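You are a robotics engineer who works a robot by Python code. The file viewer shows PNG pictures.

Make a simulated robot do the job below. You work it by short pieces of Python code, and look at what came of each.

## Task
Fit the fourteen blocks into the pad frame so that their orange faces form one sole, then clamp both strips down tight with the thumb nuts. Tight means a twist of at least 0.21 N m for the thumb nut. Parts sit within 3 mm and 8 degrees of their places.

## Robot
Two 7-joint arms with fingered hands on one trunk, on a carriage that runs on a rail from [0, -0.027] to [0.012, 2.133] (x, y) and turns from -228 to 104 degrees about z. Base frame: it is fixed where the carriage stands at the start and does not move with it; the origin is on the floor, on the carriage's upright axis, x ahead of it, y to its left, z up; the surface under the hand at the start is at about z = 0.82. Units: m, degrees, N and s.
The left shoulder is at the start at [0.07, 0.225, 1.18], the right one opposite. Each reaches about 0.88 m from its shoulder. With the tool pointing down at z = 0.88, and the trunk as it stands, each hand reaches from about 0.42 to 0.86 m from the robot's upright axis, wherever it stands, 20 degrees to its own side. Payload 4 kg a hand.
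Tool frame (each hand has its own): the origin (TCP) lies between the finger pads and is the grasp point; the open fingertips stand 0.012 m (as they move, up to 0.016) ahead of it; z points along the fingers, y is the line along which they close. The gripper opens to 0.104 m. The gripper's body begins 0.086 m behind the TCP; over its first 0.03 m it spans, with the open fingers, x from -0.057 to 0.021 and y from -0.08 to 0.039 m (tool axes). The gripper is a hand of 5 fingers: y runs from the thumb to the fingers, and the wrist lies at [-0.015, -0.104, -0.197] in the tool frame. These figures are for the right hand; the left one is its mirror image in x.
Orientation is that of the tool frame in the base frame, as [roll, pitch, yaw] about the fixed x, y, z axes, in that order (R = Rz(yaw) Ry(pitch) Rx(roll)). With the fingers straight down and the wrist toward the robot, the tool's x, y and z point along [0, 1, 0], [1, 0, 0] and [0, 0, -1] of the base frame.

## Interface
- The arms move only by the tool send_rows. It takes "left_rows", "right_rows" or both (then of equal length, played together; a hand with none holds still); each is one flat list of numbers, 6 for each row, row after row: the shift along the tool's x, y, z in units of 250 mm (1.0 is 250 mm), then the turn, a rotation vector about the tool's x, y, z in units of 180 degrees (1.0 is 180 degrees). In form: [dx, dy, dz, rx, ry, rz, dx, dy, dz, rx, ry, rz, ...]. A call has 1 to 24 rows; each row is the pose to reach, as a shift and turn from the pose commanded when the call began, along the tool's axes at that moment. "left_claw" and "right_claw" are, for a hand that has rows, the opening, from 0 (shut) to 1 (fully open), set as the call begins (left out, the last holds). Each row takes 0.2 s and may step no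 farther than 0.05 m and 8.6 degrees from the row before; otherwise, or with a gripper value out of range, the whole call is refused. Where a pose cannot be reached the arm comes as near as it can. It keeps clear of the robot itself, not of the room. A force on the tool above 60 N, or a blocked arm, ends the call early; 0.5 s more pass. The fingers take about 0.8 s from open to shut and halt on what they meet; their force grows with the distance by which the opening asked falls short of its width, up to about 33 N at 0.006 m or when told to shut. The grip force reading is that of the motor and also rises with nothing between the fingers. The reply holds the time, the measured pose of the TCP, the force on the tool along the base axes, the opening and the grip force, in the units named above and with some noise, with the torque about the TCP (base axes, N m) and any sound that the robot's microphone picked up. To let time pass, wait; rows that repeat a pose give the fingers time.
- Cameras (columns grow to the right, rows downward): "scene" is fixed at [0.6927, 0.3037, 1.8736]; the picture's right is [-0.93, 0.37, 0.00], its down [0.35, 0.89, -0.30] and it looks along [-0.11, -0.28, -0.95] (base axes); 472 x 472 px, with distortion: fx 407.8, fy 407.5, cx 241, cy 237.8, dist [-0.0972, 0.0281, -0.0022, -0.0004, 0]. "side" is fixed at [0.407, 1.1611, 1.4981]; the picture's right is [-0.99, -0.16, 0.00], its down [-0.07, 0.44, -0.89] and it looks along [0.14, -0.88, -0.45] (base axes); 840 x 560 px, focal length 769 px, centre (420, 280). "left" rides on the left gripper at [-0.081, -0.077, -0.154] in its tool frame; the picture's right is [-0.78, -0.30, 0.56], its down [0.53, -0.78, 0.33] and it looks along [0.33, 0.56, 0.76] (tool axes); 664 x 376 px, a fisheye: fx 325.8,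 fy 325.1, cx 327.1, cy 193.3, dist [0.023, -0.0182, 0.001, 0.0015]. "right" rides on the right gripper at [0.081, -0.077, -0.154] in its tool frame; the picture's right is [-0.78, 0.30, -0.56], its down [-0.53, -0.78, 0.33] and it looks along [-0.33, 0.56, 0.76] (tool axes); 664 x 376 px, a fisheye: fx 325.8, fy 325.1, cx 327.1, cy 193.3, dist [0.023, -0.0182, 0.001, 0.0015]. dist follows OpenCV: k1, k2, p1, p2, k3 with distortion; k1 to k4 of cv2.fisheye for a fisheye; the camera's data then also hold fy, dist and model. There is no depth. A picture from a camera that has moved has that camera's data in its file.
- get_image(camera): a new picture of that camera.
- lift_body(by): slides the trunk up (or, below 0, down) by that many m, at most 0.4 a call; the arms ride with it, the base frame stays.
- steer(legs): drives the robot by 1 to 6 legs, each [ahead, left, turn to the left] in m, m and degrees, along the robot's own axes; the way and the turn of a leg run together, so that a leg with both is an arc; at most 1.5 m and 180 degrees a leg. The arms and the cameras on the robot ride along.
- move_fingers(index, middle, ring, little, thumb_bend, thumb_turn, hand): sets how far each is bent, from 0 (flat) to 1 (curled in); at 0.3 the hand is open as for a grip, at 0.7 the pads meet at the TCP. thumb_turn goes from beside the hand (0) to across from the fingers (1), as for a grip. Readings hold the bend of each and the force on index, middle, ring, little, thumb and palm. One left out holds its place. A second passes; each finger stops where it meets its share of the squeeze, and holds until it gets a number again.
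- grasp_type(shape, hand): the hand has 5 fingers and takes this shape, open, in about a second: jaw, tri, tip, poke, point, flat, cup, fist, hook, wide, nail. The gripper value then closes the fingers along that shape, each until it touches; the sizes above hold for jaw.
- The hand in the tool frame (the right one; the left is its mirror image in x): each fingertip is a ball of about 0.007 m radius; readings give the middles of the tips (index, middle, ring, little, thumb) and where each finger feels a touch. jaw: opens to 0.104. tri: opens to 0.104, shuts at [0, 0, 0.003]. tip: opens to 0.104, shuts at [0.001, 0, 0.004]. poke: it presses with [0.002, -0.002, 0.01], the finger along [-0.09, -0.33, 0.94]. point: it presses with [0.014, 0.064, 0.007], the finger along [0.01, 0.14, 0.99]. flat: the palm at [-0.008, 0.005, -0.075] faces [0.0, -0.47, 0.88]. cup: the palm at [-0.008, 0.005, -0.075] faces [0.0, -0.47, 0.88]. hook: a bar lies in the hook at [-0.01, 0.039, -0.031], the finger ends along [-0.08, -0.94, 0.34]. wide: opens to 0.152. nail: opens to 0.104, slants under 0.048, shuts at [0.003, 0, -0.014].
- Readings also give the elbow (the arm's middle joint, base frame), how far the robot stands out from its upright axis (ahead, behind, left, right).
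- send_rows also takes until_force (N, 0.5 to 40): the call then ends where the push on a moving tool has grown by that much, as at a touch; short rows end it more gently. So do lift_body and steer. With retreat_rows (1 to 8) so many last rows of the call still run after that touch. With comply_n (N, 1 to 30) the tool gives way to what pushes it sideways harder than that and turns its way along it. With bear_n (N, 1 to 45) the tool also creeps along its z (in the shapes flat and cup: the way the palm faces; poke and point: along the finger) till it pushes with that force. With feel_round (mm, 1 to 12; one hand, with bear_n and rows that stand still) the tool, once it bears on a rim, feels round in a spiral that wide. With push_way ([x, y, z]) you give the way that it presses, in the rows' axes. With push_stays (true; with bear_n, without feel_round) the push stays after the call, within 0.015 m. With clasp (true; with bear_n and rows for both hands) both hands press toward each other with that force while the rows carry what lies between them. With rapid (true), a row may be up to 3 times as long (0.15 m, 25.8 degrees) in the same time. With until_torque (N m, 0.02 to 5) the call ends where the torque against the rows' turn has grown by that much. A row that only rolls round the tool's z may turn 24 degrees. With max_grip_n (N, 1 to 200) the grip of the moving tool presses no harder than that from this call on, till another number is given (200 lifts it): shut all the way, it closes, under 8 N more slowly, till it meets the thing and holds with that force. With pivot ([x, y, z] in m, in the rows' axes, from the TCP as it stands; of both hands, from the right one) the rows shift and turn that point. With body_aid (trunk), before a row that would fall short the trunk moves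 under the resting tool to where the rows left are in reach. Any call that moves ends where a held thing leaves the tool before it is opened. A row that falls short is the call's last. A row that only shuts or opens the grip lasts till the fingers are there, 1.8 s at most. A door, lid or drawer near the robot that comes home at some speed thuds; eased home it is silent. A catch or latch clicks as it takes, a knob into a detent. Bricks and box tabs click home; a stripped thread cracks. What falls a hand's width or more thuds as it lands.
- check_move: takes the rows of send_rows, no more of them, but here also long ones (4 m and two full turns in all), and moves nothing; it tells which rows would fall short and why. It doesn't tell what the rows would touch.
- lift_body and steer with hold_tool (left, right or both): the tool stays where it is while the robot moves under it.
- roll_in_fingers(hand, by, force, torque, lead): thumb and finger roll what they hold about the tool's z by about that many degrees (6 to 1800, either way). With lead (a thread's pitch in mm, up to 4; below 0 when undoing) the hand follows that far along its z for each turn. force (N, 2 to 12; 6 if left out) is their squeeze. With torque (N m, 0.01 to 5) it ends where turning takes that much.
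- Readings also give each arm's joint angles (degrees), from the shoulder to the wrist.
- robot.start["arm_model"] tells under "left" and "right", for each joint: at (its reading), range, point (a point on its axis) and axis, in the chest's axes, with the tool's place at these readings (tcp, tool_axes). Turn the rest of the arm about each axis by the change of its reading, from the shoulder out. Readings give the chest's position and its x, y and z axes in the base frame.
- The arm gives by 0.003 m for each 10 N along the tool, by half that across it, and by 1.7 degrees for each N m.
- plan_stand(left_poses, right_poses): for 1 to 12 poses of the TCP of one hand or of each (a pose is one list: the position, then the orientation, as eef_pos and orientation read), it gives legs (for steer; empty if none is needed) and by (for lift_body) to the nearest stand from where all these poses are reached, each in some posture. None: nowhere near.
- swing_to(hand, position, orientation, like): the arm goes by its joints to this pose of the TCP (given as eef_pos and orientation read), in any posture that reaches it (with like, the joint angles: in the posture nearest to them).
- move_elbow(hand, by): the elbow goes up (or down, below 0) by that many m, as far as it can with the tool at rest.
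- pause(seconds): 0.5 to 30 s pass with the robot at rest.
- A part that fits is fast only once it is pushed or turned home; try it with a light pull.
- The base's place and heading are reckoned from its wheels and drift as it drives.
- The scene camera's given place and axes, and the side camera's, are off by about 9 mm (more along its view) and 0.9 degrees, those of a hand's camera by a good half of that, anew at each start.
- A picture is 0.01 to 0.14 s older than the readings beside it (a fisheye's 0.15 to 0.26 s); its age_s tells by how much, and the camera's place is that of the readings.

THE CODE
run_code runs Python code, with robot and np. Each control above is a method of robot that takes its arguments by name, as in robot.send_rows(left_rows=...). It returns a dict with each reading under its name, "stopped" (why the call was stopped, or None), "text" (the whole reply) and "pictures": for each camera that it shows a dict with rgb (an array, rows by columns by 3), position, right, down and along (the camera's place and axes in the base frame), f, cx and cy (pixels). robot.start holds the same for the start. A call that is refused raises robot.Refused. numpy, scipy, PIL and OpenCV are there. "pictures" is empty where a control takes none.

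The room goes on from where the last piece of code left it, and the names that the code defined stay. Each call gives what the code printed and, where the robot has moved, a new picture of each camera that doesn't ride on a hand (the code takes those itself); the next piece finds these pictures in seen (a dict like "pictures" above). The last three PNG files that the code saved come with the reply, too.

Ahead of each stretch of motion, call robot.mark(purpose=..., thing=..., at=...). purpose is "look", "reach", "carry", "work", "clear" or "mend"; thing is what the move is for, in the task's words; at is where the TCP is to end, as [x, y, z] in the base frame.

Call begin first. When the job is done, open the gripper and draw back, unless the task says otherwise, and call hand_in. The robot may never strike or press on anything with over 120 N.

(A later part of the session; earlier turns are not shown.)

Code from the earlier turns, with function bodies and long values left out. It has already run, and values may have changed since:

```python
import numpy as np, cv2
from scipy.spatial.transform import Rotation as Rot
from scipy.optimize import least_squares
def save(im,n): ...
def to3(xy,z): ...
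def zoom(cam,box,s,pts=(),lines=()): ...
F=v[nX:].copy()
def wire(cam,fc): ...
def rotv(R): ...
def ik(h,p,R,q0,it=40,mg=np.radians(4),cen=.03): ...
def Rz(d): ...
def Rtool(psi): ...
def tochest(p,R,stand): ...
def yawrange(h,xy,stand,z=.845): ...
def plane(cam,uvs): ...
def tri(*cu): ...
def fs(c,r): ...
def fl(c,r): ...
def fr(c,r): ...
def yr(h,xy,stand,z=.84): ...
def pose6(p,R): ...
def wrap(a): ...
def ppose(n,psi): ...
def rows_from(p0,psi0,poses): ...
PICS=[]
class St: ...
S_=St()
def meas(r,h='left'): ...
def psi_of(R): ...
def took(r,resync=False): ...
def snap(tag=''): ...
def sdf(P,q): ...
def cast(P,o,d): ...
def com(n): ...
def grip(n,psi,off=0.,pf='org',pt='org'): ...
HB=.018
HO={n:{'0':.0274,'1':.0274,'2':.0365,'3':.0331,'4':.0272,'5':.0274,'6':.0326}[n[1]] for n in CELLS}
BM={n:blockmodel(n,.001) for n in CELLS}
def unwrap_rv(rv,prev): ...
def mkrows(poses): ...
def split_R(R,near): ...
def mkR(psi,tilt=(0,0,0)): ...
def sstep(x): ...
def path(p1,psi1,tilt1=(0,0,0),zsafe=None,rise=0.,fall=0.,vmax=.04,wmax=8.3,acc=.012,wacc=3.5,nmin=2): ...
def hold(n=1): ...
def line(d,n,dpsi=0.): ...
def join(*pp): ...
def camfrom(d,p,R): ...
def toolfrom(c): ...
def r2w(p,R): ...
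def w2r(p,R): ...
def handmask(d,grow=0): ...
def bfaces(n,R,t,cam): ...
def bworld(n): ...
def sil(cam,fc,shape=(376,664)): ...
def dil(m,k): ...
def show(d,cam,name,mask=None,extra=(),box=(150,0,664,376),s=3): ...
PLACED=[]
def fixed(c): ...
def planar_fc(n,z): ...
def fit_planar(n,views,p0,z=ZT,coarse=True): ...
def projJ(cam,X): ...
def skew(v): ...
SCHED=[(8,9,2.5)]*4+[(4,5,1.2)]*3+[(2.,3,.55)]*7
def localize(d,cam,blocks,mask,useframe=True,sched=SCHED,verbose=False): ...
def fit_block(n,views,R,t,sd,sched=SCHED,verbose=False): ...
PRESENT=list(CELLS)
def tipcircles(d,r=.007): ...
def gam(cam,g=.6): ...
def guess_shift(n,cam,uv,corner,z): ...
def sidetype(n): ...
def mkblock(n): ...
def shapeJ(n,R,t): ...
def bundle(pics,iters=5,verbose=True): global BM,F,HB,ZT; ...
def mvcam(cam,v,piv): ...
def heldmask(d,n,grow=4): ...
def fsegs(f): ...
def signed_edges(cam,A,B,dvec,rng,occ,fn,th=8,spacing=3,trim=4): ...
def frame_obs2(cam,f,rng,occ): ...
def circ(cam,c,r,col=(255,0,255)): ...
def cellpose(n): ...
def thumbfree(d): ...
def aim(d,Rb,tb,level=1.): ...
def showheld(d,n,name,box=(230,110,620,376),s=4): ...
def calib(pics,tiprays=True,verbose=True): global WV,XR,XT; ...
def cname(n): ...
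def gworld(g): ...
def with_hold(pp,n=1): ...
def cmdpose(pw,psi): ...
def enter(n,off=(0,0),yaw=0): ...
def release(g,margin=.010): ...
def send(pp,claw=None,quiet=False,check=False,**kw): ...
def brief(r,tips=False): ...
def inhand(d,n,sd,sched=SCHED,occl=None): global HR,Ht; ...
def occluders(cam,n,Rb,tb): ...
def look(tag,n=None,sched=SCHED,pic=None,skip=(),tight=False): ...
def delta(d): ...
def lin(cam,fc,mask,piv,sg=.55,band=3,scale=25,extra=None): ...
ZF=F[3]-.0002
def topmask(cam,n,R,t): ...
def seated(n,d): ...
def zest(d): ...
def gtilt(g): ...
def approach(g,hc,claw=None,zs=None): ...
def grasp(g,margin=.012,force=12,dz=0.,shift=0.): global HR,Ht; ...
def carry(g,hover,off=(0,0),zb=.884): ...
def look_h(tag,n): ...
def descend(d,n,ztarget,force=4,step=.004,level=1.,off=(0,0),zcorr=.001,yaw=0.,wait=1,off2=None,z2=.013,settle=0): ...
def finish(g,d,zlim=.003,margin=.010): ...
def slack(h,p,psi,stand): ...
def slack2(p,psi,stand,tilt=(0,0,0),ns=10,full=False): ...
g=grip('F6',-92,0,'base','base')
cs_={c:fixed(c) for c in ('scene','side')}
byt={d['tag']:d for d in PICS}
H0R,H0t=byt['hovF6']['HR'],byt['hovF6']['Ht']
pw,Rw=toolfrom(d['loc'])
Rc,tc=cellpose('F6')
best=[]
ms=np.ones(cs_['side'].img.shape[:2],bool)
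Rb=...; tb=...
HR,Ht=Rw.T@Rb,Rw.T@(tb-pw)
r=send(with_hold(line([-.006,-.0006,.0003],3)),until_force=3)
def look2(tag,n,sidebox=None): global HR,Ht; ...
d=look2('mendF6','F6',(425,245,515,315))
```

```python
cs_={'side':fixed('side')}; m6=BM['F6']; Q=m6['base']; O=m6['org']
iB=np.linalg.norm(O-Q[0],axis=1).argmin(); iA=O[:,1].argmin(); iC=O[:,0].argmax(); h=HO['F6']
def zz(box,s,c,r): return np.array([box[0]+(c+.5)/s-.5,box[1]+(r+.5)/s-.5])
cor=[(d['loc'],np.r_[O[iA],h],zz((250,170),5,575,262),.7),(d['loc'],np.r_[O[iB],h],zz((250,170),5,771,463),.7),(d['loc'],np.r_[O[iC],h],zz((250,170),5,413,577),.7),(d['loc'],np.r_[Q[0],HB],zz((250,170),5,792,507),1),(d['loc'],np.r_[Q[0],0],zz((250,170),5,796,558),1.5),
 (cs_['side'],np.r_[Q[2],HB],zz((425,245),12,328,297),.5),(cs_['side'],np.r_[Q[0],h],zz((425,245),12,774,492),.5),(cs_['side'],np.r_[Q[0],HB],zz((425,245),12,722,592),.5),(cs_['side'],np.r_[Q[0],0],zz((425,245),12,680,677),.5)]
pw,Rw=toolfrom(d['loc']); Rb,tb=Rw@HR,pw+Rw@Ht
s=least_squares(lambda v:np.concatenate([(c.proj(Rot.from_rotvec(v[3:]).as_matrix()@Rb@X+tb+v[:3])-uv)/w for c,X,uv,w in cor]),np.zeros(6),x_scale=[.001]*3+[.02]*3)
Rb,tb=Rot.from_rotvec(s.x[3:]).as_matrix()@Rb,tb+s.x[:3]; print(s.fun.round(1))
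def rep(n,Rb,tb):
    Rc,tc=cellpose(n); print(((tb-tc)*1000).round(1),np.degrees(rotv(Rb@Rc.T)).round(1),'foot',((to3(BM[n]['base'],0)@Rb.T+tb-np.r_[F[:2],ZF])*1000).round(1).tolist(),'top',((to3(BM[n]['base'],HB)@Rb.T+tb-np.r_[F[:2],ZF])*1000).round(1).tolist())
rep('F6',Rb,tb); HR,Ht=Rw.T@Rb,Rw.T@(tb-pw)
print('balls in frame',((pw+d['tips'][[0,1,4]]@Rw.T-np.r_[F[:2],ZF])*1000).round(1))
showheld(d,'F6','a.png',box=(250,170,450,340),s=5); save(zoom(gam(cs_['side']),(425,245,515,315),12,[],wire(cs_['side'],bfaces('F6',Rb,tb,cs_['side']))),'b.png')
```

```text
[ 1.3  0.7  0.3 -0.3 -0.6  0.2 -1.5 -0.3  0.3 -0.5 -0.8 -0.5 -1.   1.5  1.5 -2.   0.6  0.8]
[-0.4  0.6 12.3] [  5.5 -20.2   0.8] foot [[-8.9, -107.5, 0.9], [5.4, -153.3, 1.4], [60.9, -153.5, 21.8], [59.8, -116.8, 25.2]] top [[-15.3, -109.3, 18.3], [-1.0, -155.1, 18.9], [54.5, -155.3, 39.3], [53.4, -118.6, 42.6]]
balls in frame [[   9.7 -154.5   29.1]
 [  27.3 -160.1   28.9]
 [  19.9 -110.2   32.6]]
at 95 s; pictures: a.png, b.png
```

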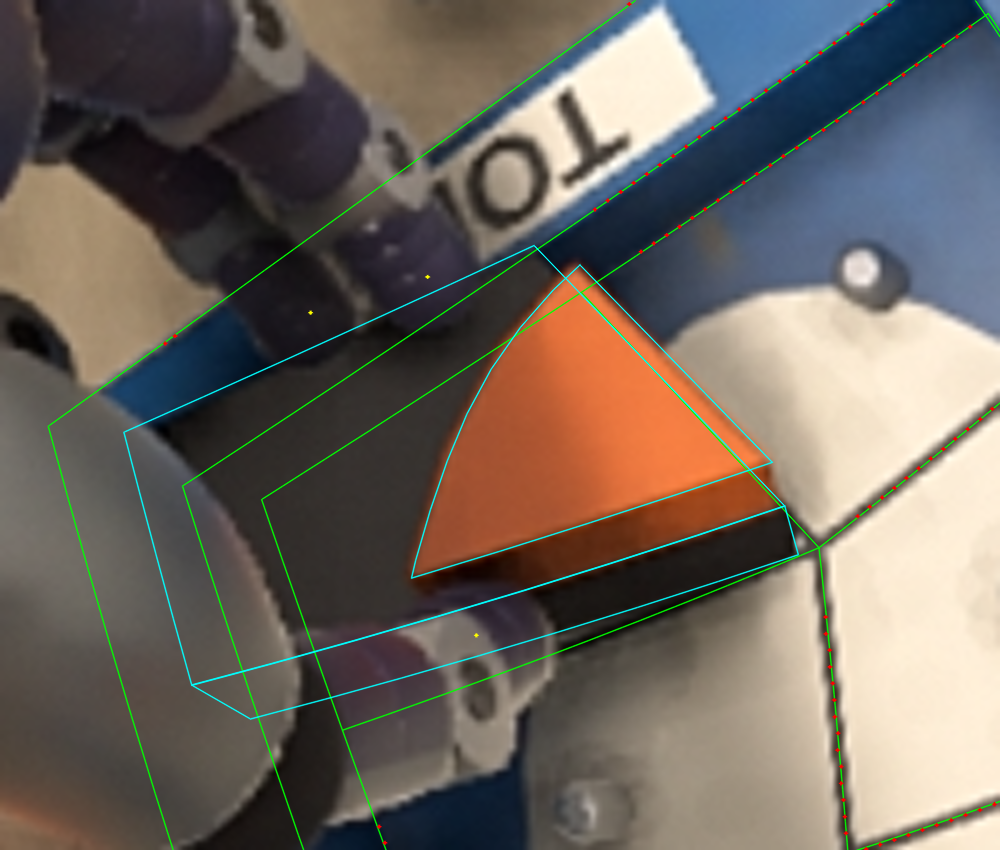

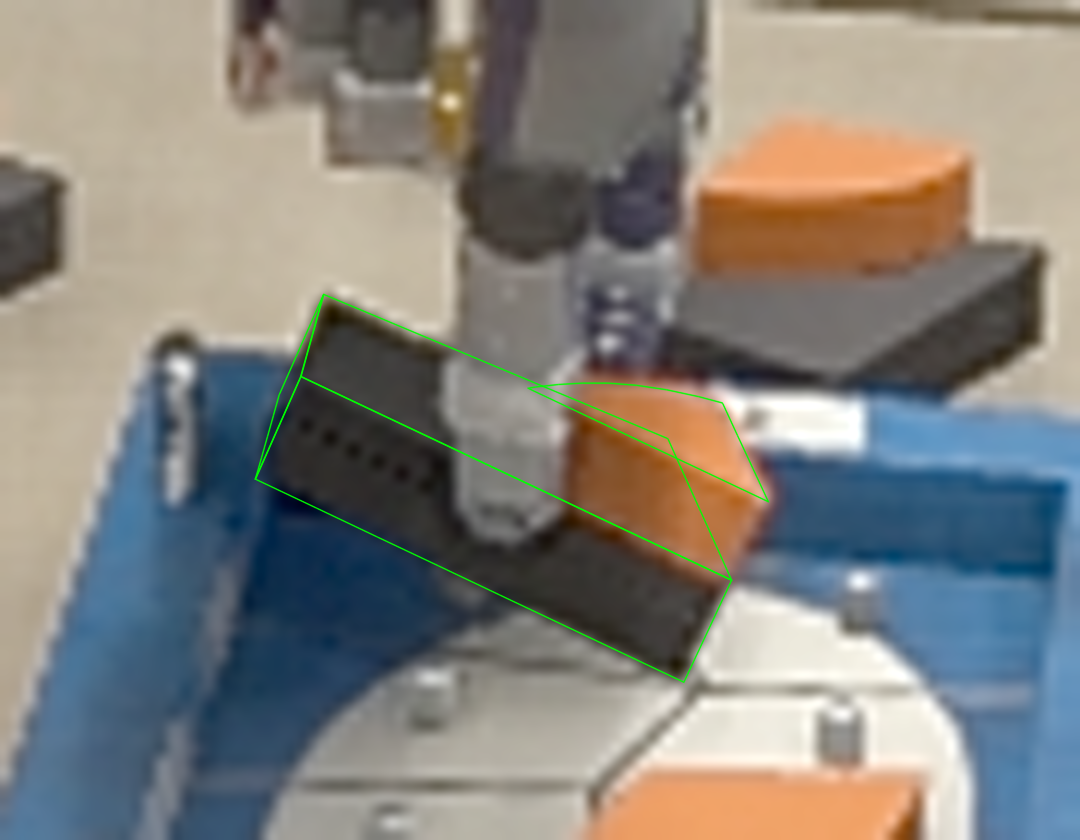

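```python
r=send(line([-.0016,0,-.0005],2),until_force=3)
d2,e=release(g,.012); brief(S_.r,True)
show(d2,d2['loc'],'a.png',box=(230,130,520,376),s=4)
c=fixed('side'); save(zoom(gam(c),(425,245,515,315),12,[],wire(c,bfaces('F6',*cellpose('F6'),c))),'b.png')
```

```text
t 95.5  [0.523, -0.1337, 0.8638] [-177.9, -1.7, -1.5] F [1.1, 1.2, 0.1] gap 0.0342 grip 12.1 [1.3, 8.2, 0.0, 0.0, 10.1, 0.0] q [38, 90, -76, 118, 70, -22, -3]
t 97.1  [0.5237, -0.1328, 0.8614] [-177.9, -1.7, -1.5] F [0.0, 0.0, -0.4] gap 0.0541 grip 0.1 [0.1, 0.0, 0.1, 0.1, 0.0, 0.0] q [38, 90, -76, 118, 70, -22, -3]
relF6 seen-cmd [-0.5 -0.9  1.2] [ 0.5 -0.1  0.2] meas-cmd [1.  2.5 1.7] sd 0.06 (265, 0.11) {}
   seated? F6 flat: [ 0.  -0.6  0. ] -0.6 0.09  on the pin: [-3.1  2.3  9. ] 0.23
t 97.1  [0.5237, -0.1328, 0.8614] [-177.9, -1.7, -1.5] F [0.0, 0.0, -0.4] gap 0.0541 grip 0.1 [0.1, 0.0, 0.1, 0.1, 0.0, 0.0] q [38, 90, -76, 118, 70, -22, -3]
   tips [[-0.0072, 0.0344, 0.0039], [0.0083, 0.0342, 0.0042], [0.0243, -0.0059, -0.0567], [0.0375, -0.0074, -0.0631], [-0.0005, -0.0344, 0.0034]] bend [0.5, 0.49, 0.95, 0.97, 0.5, 1.0]
at 97 s; pictures: scene, side, a.png, b.png
```

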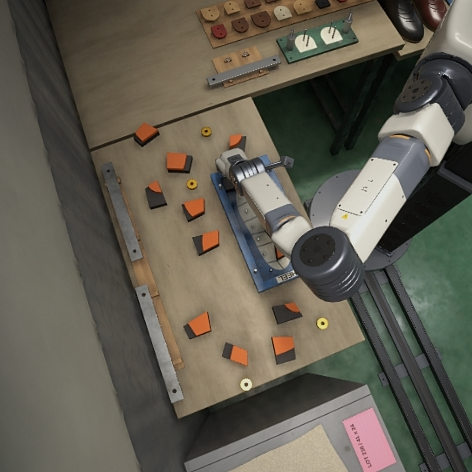

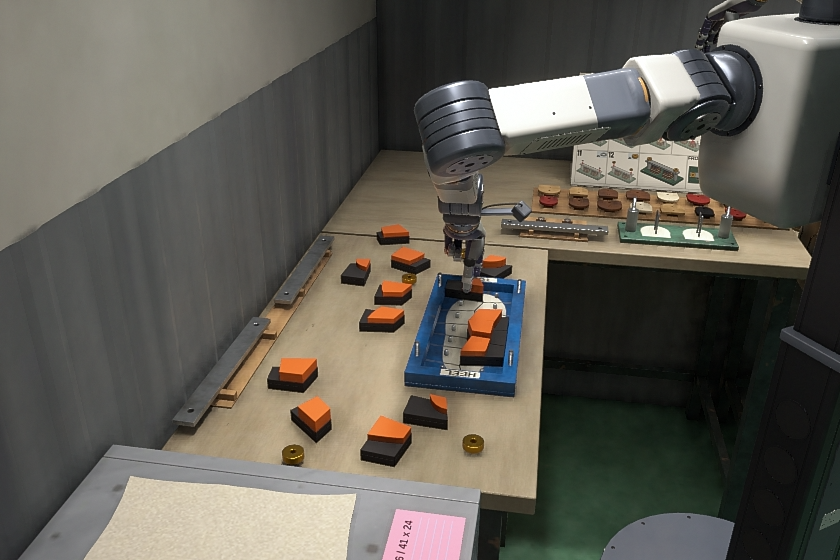

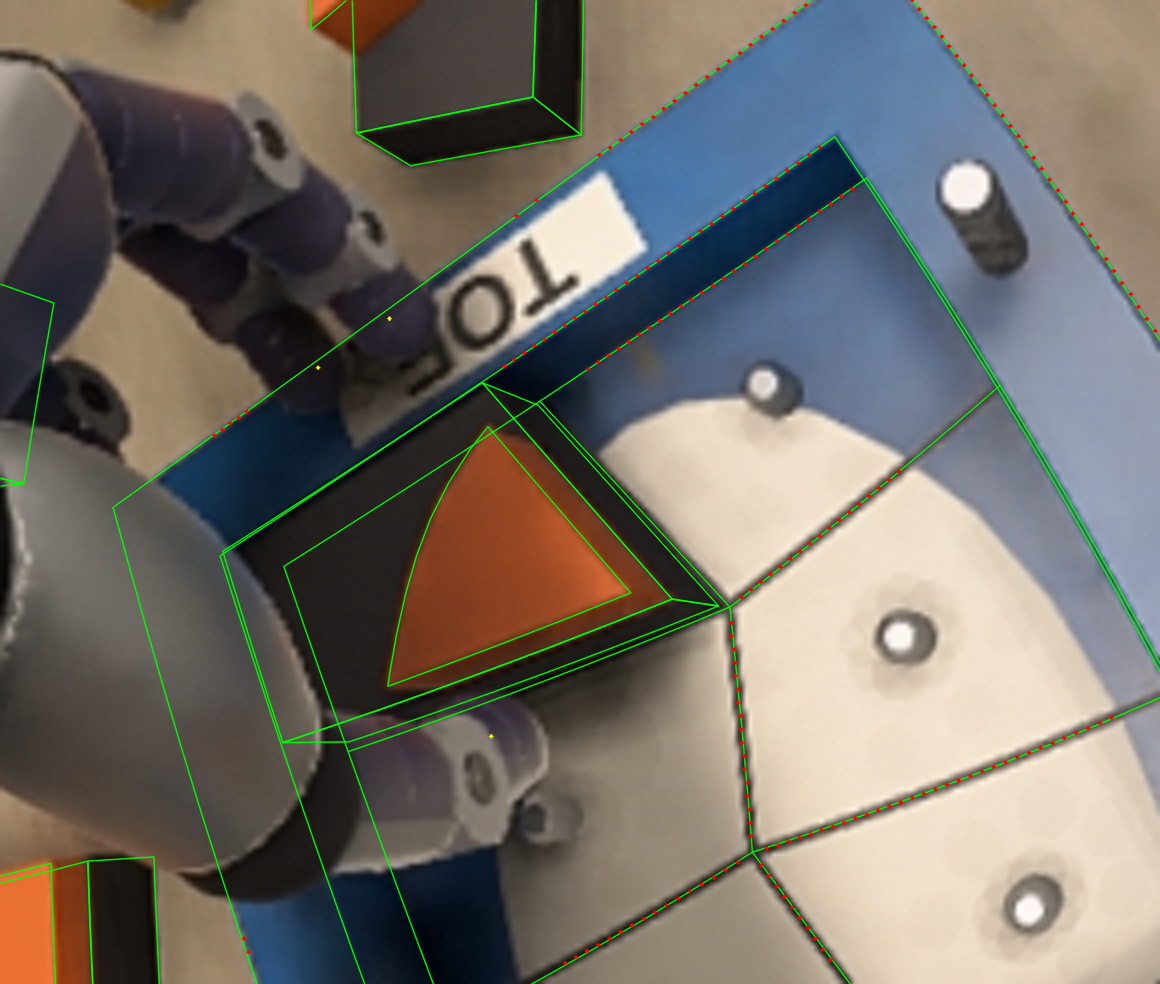

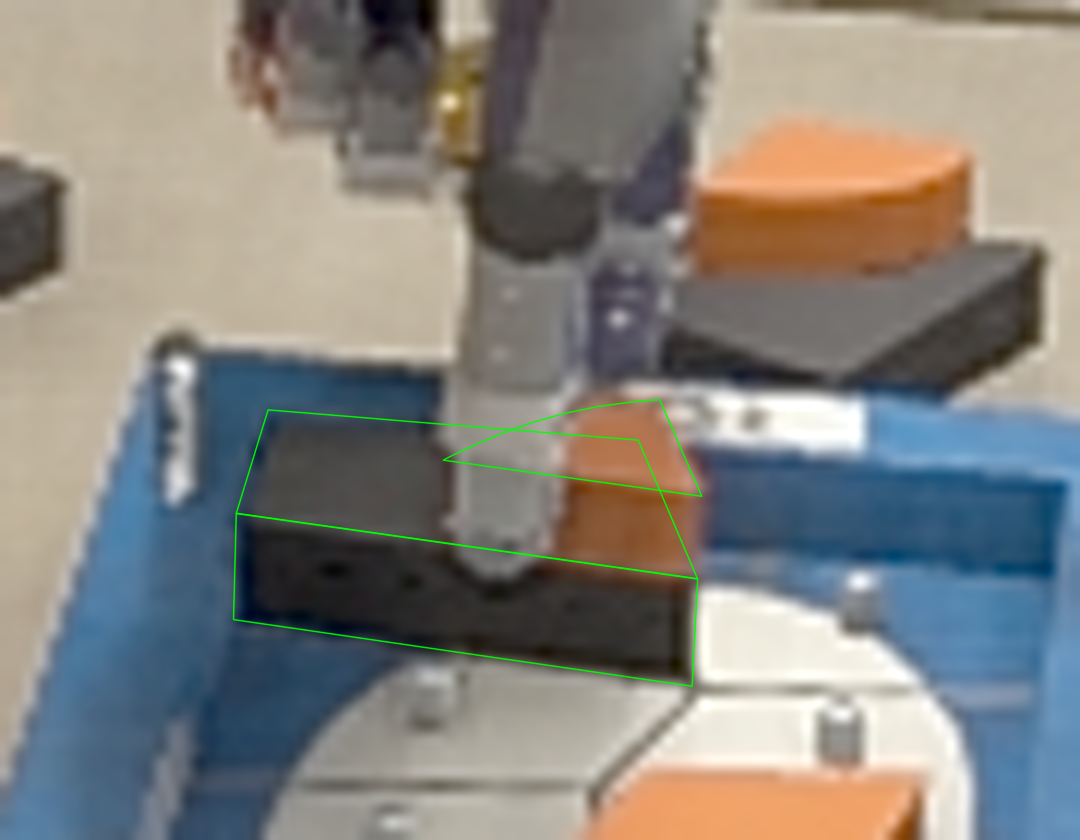

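```python
g=grip('N6',-86,0,'base','base'); g['near']=-200; print(g)
if approach(g,.0135):
    ok=grasp(g,margin=.012); print(ok)
    if ok and max(g['hts'][:2])<.016:
        d=carry(g,.024,off=(.0015,.002)); showheld(d,'N6','a.png')
```

```text
{'n': 'N6', 'psi': -86, 'c': array([0.0035, 0.0003]), 'w': np.float64(0.04299999999999733), 'wmax': np.float64(0.044199999999997366), 'balls': array([[-0.0031, -0.0281],
       [ 0.014 , -0.0281],
       [ 0.0015,  0.0288]]), 'ang': [-4, -4, 4], 'near': -200}
t 101.1  [0.4834, -0.2386, 0.8758] [180.0, -0.2, -114.6] F [0.4, 0.7, -0.2] gap 0.054 grip 0.1 [0.1, 0.0, 0.0, 0.1, 0.0, 0.0] q [58, 49, -72, 83, 103, -98, -118]
preN6 seen-cmd [ 1.4 -0.   3.6] [-0.4 -0.2  0.5] meas-cmd [0.1 1.1 2.5] sd 0.17 (256, 0.15) {}
   block moved mm [ 0.6 -0.4] deg -0.2 [0.18]
t 103.5  [0.4834, -0.2373, 0.8396] [180.0, -0.1, -115.1] F [0.0, -0.2, -0.8] gap 0.0555 grip 0.0 [0.0, 0.0, 0.0, 0.1, 0.1, 0.0] q [55, 47, -74, 79, 101, -95, -121]
t 105.1  [0.4836, -0.2373, 0.8396] [180.0, -0.1, -115.0] F [0.0, -0.2, -0.7] gap 0.0397 grip 11.5 [5.7, 5.8, 0.0, 0.1, 11.2, 0.1] q [55, 47, -74, 79, 101, -95, -121]
gripN6 seen-cmd [0.4 0.2 2.1] [-0.1 -0.3  0. ] meas-cmd [0.7 2.8 3.3] sd 0.25 (312, 0.13) {}
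   gripped: shift [-0.4 -0.3  0.3] [ 0.7 -0.4  0.5] [0.12] in hand [-3.1 -0.2 18.9] w 0.043
   ball heights [14.5 14.4 15.8] touch [[-4.2, -21.4, 14.5], [13.1, -21.4, 15.4], None, None, [1.4, 21.3, 15.7]]
True
t 109.8  [0.4741, -0.1295, 0.8743] [-179.7, -0.8, 3.9] F [-0.1, 0.8, -0.1] gap 0.0386 grip 12.6 [5.0, 5.7, 0.1, 0.1, 10.7, 0.0] q [35, 92, -77, 128, 39, -23, 32]
hovN6 seen-cmd [-1.3 -1.3  2.8] [ 1.4 -0.   0.7] meas-cmd [-0.6  2.7  3.9] sd 0.22 (127, 0.11) {}
   block-cell mm [-5.6   0.98 27.16] deg [-0.89 10.12 -3.1 ] in hand [-8.9 -0.5 18.4] cost [0.19] sd [0.06 0.07 0.14] [0.2  0.2  0.13]
at 110 s; pictures: scene, side, a.png
```

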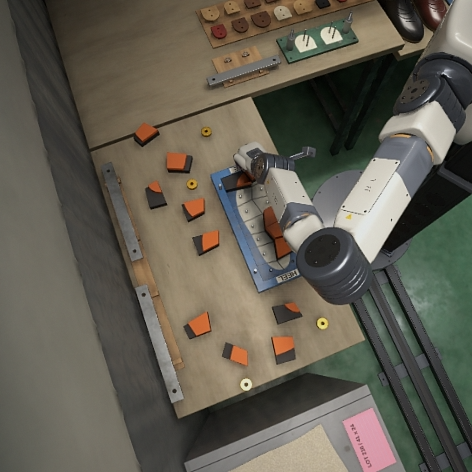

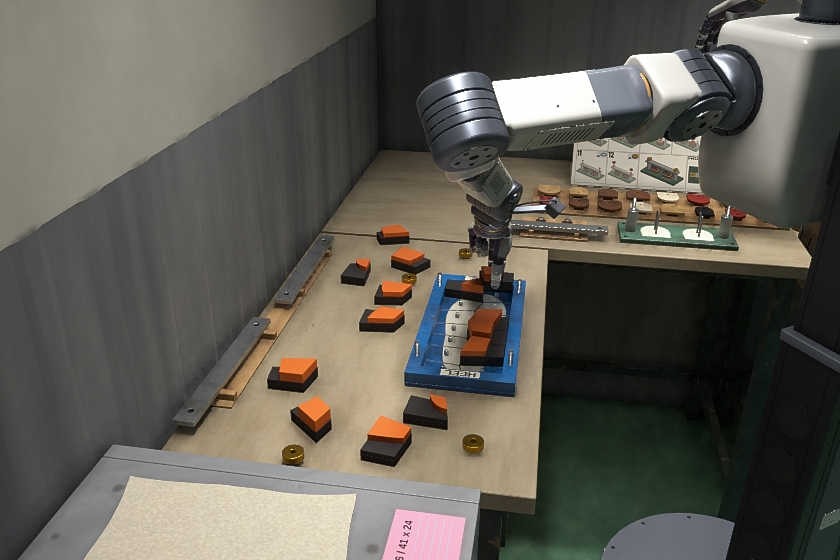

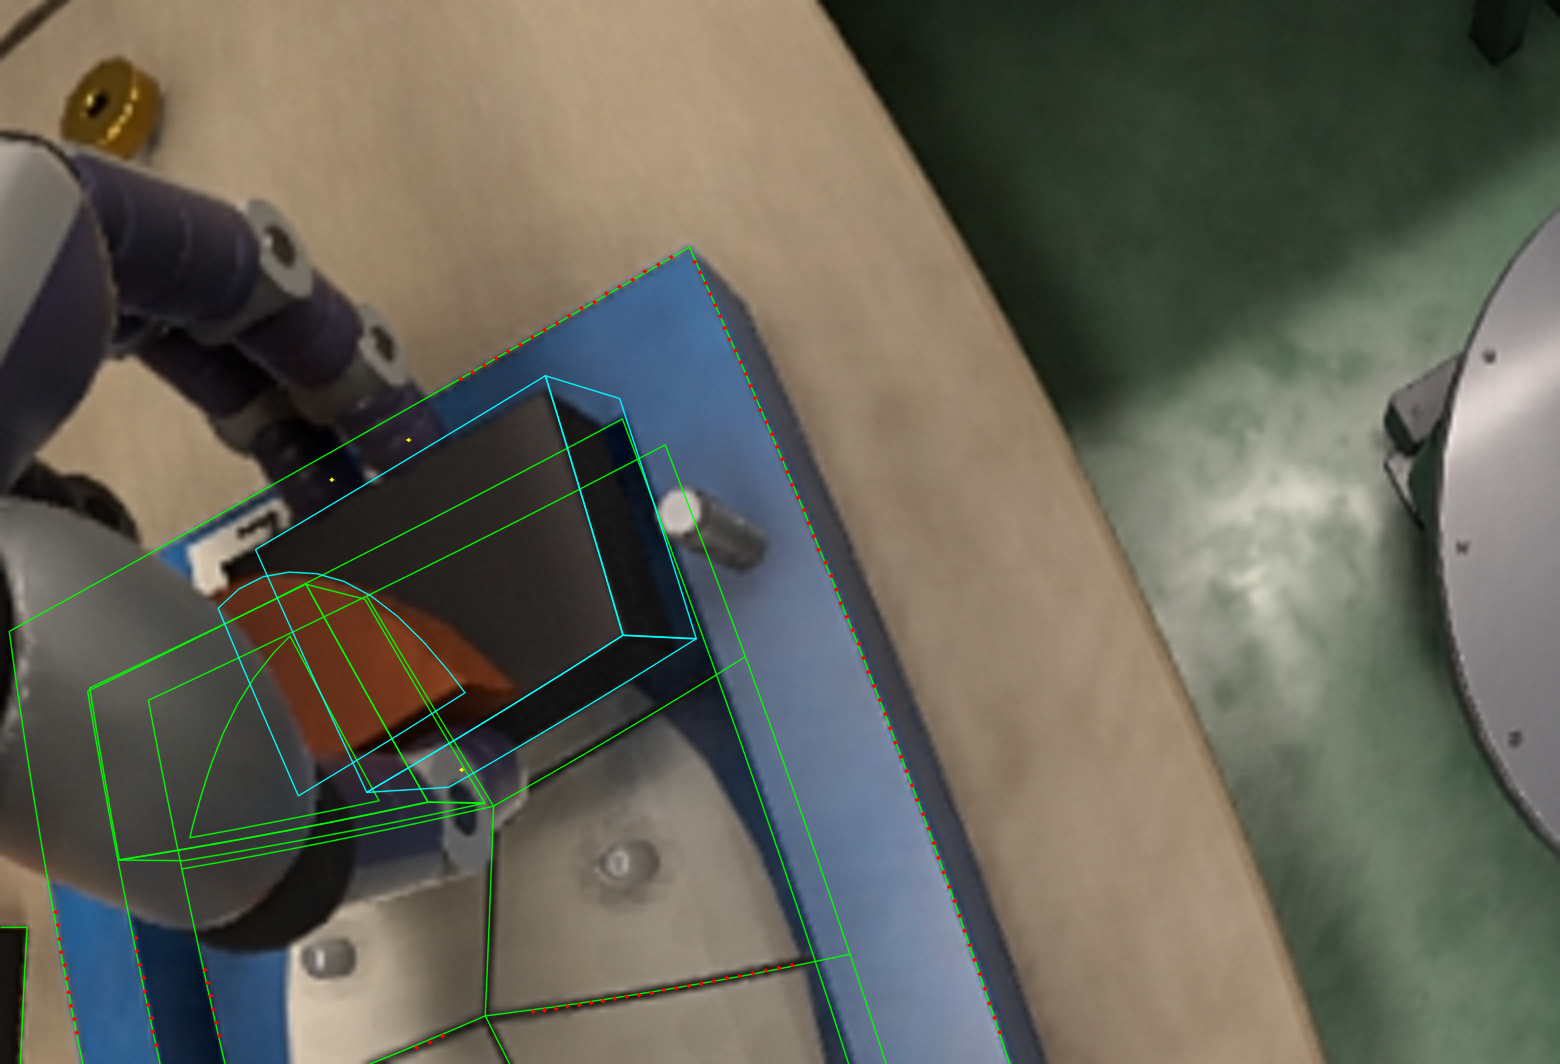

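```python
byt={d['tag']:d for d in PICS}; d=byt['hovN6']; HR,Ht=byt['gripN6']['HR'],byt['gripN6']['Ht']
d['mask']=handmask(d,2)&heldmask(d,'N6',5)
localize(d,camfrom(d,*r2w(d['pc'],d['Rc'])),[k for k in PRESENT if k not in PLACED],d['mask'],sched=SCHED+SCHED[-5:]); delta(d); print(d['cost'])
d['cam_g']=gam(d['cam'],.6)
keep=d['loc'].img; d['loc'].img=d['cam_g'].img; showheld(d,'N6','b.png',box=(260,180,440,330),s=7)
pw,Rw=toolfrom(d['loc']); cost,s=inhand(d,'N6',(.001,.001,.00015,.015,.015,.03),SCHED[7:]+SCHED[-4:]); print(cost,s); rep('N6',Rw@HR,pw+Rw@Ht)
showheld(d,'N6','a.png',box=(260,180,440,330),s=7); d['loc'].img=keep
c=fixed('side'); save(zoom(gam(c),(450,245,540,315),12,[],wire(c,bfaces('N6',Rw@HR,pw+Rw@Ht,c))),'c.png')
```

```text
hovN6 seen-cmd [-1.3 -1.4  2.7] [ 1.5 -0.   0.7] meas-cmd [-0.6  2.7  3.9] sd 0.22 (127, 0.12) {}
{'frame': (127, 0.12), 'N5': 0.15}
[0.09] [0.0001 0.0001 0.0001 0.0031 0.0035 0.0022]
[ 0.1  1.8 26.9] [ 1.5  0.7 -0.4] foot [[-62.7, -113.1, 27.7], [-63.0, -151.8, 26.7], [1.5, -152.3, 25.9], [-11.8, -106.5, 27.3]] top [[-62.5, -113.6, 46.4], [-62.8, -152.3, 45.4], [1.7, -152.8, 44.6], [-11.6, -107.0, 46.0]]
at 110 s; pictures: b.png, a.png, c.png
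```

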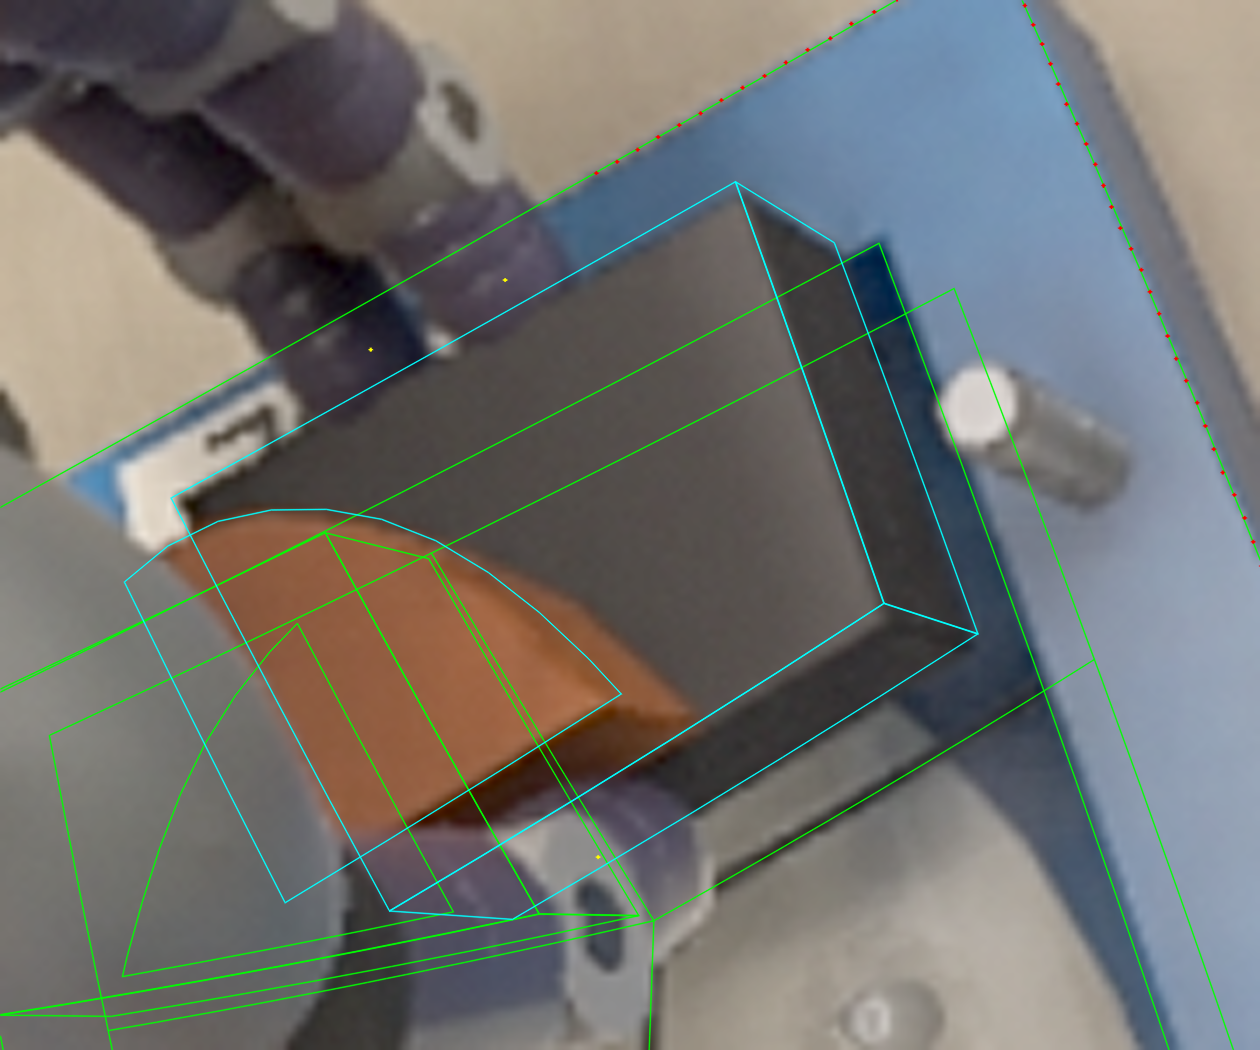

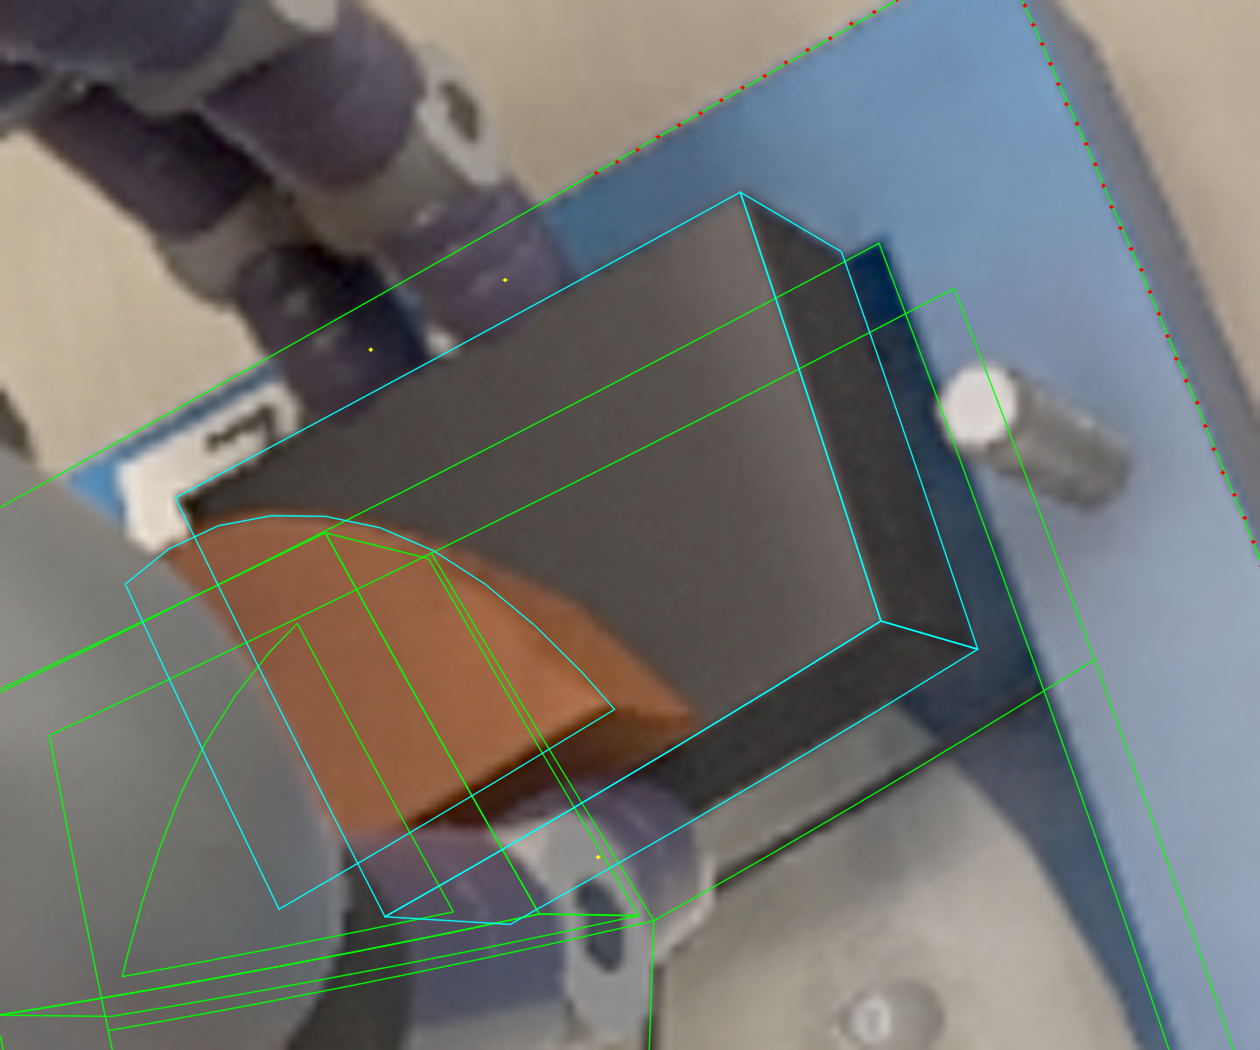

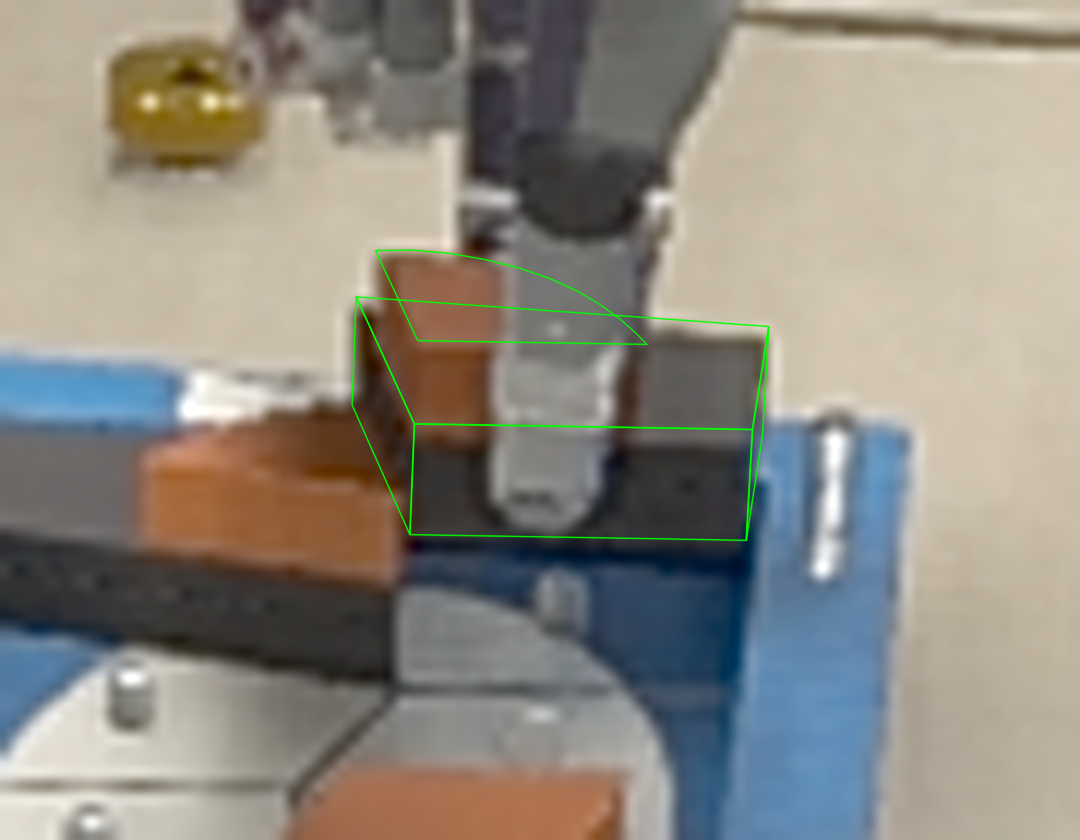

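```python
for e in PICS:
    if 'loc' not in e or e['tag'] in('preN2','preN2c'): continue
    pw,Rw=toolfrom(e['loc']); pm,Rm=r2w(e['pm'],e['Rm']); pc,Rc_=r2w(e['pc'],e['Rc'])
    print('%-8s'%e['tag'],'s-m',((pw-pm)*1000).round(1),np.degrees(rotv(Rw@Rm.T)).round(1),' s-c',((pw-pc)*1000).round(1),np.degrees(rotv(Rw@Rc_.T)).round(1),' chest',e['r']['chest position'],'j6',e['r']['left_joint angles'][5])
```

```text
start    s-m [-0.6 -1.4 -0.3] [ 0.1 -0.2 -0. ]  s-c [-0.6 -1.4 -0.3] [ 0.1 -0.2 -0. ]  chest [0.001, -0.0, 1.2571] j6 -88.3
preN2b   s-m [ 0.1 -0.7 -0.1] [ 0.1 -0.2  0.1]  s-c [-0.8 -0.6 -0.1] [ 0. -0. -0.]  chest [0.001, -0.0001, 1.2571] j6 -59.0
preN2d   s-m [ 0.6 -2.5 -0.1] [0.1 0.  0. ]  s-c [ 1.3 -1.6 -0.2] [ 0.1  0.  -0. ]  chest [0.001, -0.0001, 1.2571] j6 -48.3
atN2     s-m [-1.2 -0.6  1.6] [0.2 0.1 0. ]  s-c [ 0.1 -1.1  2.2] [0.2 0.1 0.2]  chest [-0.0003, -0.0009, 1.256] j6 -44.7
gripN2   s-m [-1.5 -2.  -0.9] [0.1 0.1 0.1]  s-c [ 0.  -1.4  0.5] [0.2 0.1 0.3]  chest [-0.0005, -0.0009, 1.256] j6 -44.7
grip2N2  s-m [-1.7 -1.9 -0.6] [0.1 0.1 0.1]  s-c [ 0.3 -1.3  0.6] [0.2 0.1 0.3]  chest [-0.0003, -0.0009, 1.256] j6 -44.6
hovN2    s-m [-1.6 -1.4 -2.6] [0.2 0.4 0.1]  s-c [ 0.3 -1.4 -0.7] [ 0.1  0.1 -0. ]  chest [-0.0003, 0.0003, 1.2586] j6 -80.5
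lowN2    s-m [-2.6 -2.4 -1.2] [ 0.4 -0.2 -0. ]  s-c [ 0.2 -0.9  0.4] [ 0.4 -0.1 -0.3]  chest [-0.0002, 0.0001, 1.2586] j6 -78.0
inN2     s-m [-0.5 -1.6 -0.6] [ 0.1 -0.1 -0.1]  s-c [ 0.1 -0.6  2.3] [ 0.3 -0.4 -0. ]  chest [-0.0005, -0.0002, 1.2594] j6 -75.6
relN2    s-m [-2.  -0.9 -2.2] [ 0.2 -0.1 -0.1]  s-c [-0.1 -0.7  0.5] [ 0.3 -0.5 -0.1]  chest [-0.0002, -0.0002, 1.2593] j6 -75.6
preN3    s-m [ 1.  -0.1  1.1] [-0.   0.1  0.1]  s-c [ 1.6 -1.1  1.6] [-0.2  0.1 -0.2]  chest [0.0003, -0.0001, 1.2599] j6 -53.6
gripN3   s-m [ 0.3 -0.7 -1.6] [-0.1 -0.2  0. ]  s-c [ 1.2 -0.2 -0.3] [-0.2 -0.2 -0.3]  chest [0.0004, -0.0003, 1.258] j6 -50.7
hovN3    s-m [ 0.3 -1.9 -0.9] [ 0.1  0.1 -0. ]  s-c [ 1.2 -0.3  0.2] [ 0.1 -0.  -0.2]  chest [-0.0003, -0.0002, 1.2588] j6 -92.3
stopN3   s-m [-0.7 -1.4 -0.8] [ 0.1  0.1 -0. ]  s-c [ 0.2 -1.8  0.3] [-0.  -0.1 -0.2]  chest [-0.0001, -0.0003, 1.2587] j6 -89.2
relN3    s-m [-0.2 -0.7 -0.8] [ 0.1  0.1 -0.1]  s-c [ 0.9 -0.9  0.2] [-0.1 -0.2  0. ]  chest [-0.0002, -0.0003, 1.2588] j6 -87.2
preN1    s-m [ 0.6 -1.8  1.6] [ 0.1 -0.1 -0.1]  s-c [ 1.7 -0.9  2.7] [-0.1 -0.1 -0.3]  chest [-0.0001, -0.0002, 1.2593] j6 -50.7
gripN1   s-m [ 0.8 -0.6 -1.6] [ 0.1 -0.1 -0. ]  s-c [1.6 0.3 0.8] [-0.1 -0.1 -0.2]  chest [-0.0001, -0.0003, 1.2593] j6 -48.8
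hovN1    s-m [-2.3 -1.4 -1.1] [ 0.2 -0.  -0.2]  s-c [-1.1 -0.5  0.2] [ 0.1 -0.1 -0.3]  chest [-0.0002, -0.0003, 1.2584] j6 -92.4
relN1    s-m [-2.1 -0.5 -1.2] [ 0.  -0.  -0.1]  s-c [-0.2  0.4 -0.3] [ 0.  -0.3 -0.3]  chest [-0.0007, 0.0002, 1.2559] j6 -87.9
standB   s-m [-1.4  0.7 -1. ] [ 0.  -0.2  0. ]  s-c [0.3 1.1 0.4] [ 0.  -0.2  0. ]  chest [-0.0016, -0.0247, 1.2549] j6 -86.5
preF6    s-m [ 0.8  0.4 -1.2] [-0.1  0.  -0.3]  s-c [2.4 1.  0.9] [-0.1  0.1 -0.3]  chest [-0.0002, -0.0245, 1.2543] j6 -101.6
gripF6   s-m [ 1.9  0.1 -1.1] [-0.1  0.1 -0. ]  s-c [1.5 1.1 1.1] [-0.1  0.1  0.2]  chest [-0.0003, -0.0239, 1.2558] j6 -97.4
hovF6    s-m [-2.  -2.4 -0.6] [ 0.4 -0.1 -0.1]  s-c [-0.4 -0.9  0.7] [ 0.2  0.2 -0.2]  chest [-0.0002, -0.0246, 1.2552] j6 -22.6
lowF6    s-m [-0.4 -2.2  0.6] [ 0.4  0.  -0.1]  s-c [-0.5 -0.3  1.9] [ 0.5 -0.2  0.2]  chest [0.0001, -0.0246, 1.2552] j6 -22.2
mendF6   s-m [ 0.  -2.3 -1.7] [ 0.5  0.1 -0.1]  s-c [-0.9  0.   1.5] [ 0.6 -0.1  0.2]  chest [0.0001, -0.0243, 1.2552] j6 -22.3
relF6    s-m [-1.4 -3.4 -0.4] [ 0.4 -0.  -0.2]  s-c [-0.5 -0.9  1.2] [ 0.5 -0.1  0.2]  chest [-0.0001, -0.0246, 1.2552] j6 -22.2
preN6    s-m [ 1.3 -1.1  1.1] [-0.2 -0.3  0.1]  s-c [ 1.4 -0.   3.6] [-0.4 -0.2  0.5]  chest [-0.0, -0.0243, 1.256] j6 -97.8
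gripN6   s-m [-0.3 -2.6 -1.2] [-0.  -0.4 -0.2]  s-c [0.4 0.2 2.1] [-0.1 -0.3  0. ]  chest [-0.001, -0.0251, 1.2567] j6 -94.8
hovN6    s-m [-0.7 -4.1 -1.1] [1.5 0.  0.3]  s-c [-1.3 -1.4  2.7] [ 1.5 -0.   0.7]  chest [-0.0011, -0.0249, 1.2566] j6 -22.9
at 110 s; pictures: none, as the robot has not moved
```

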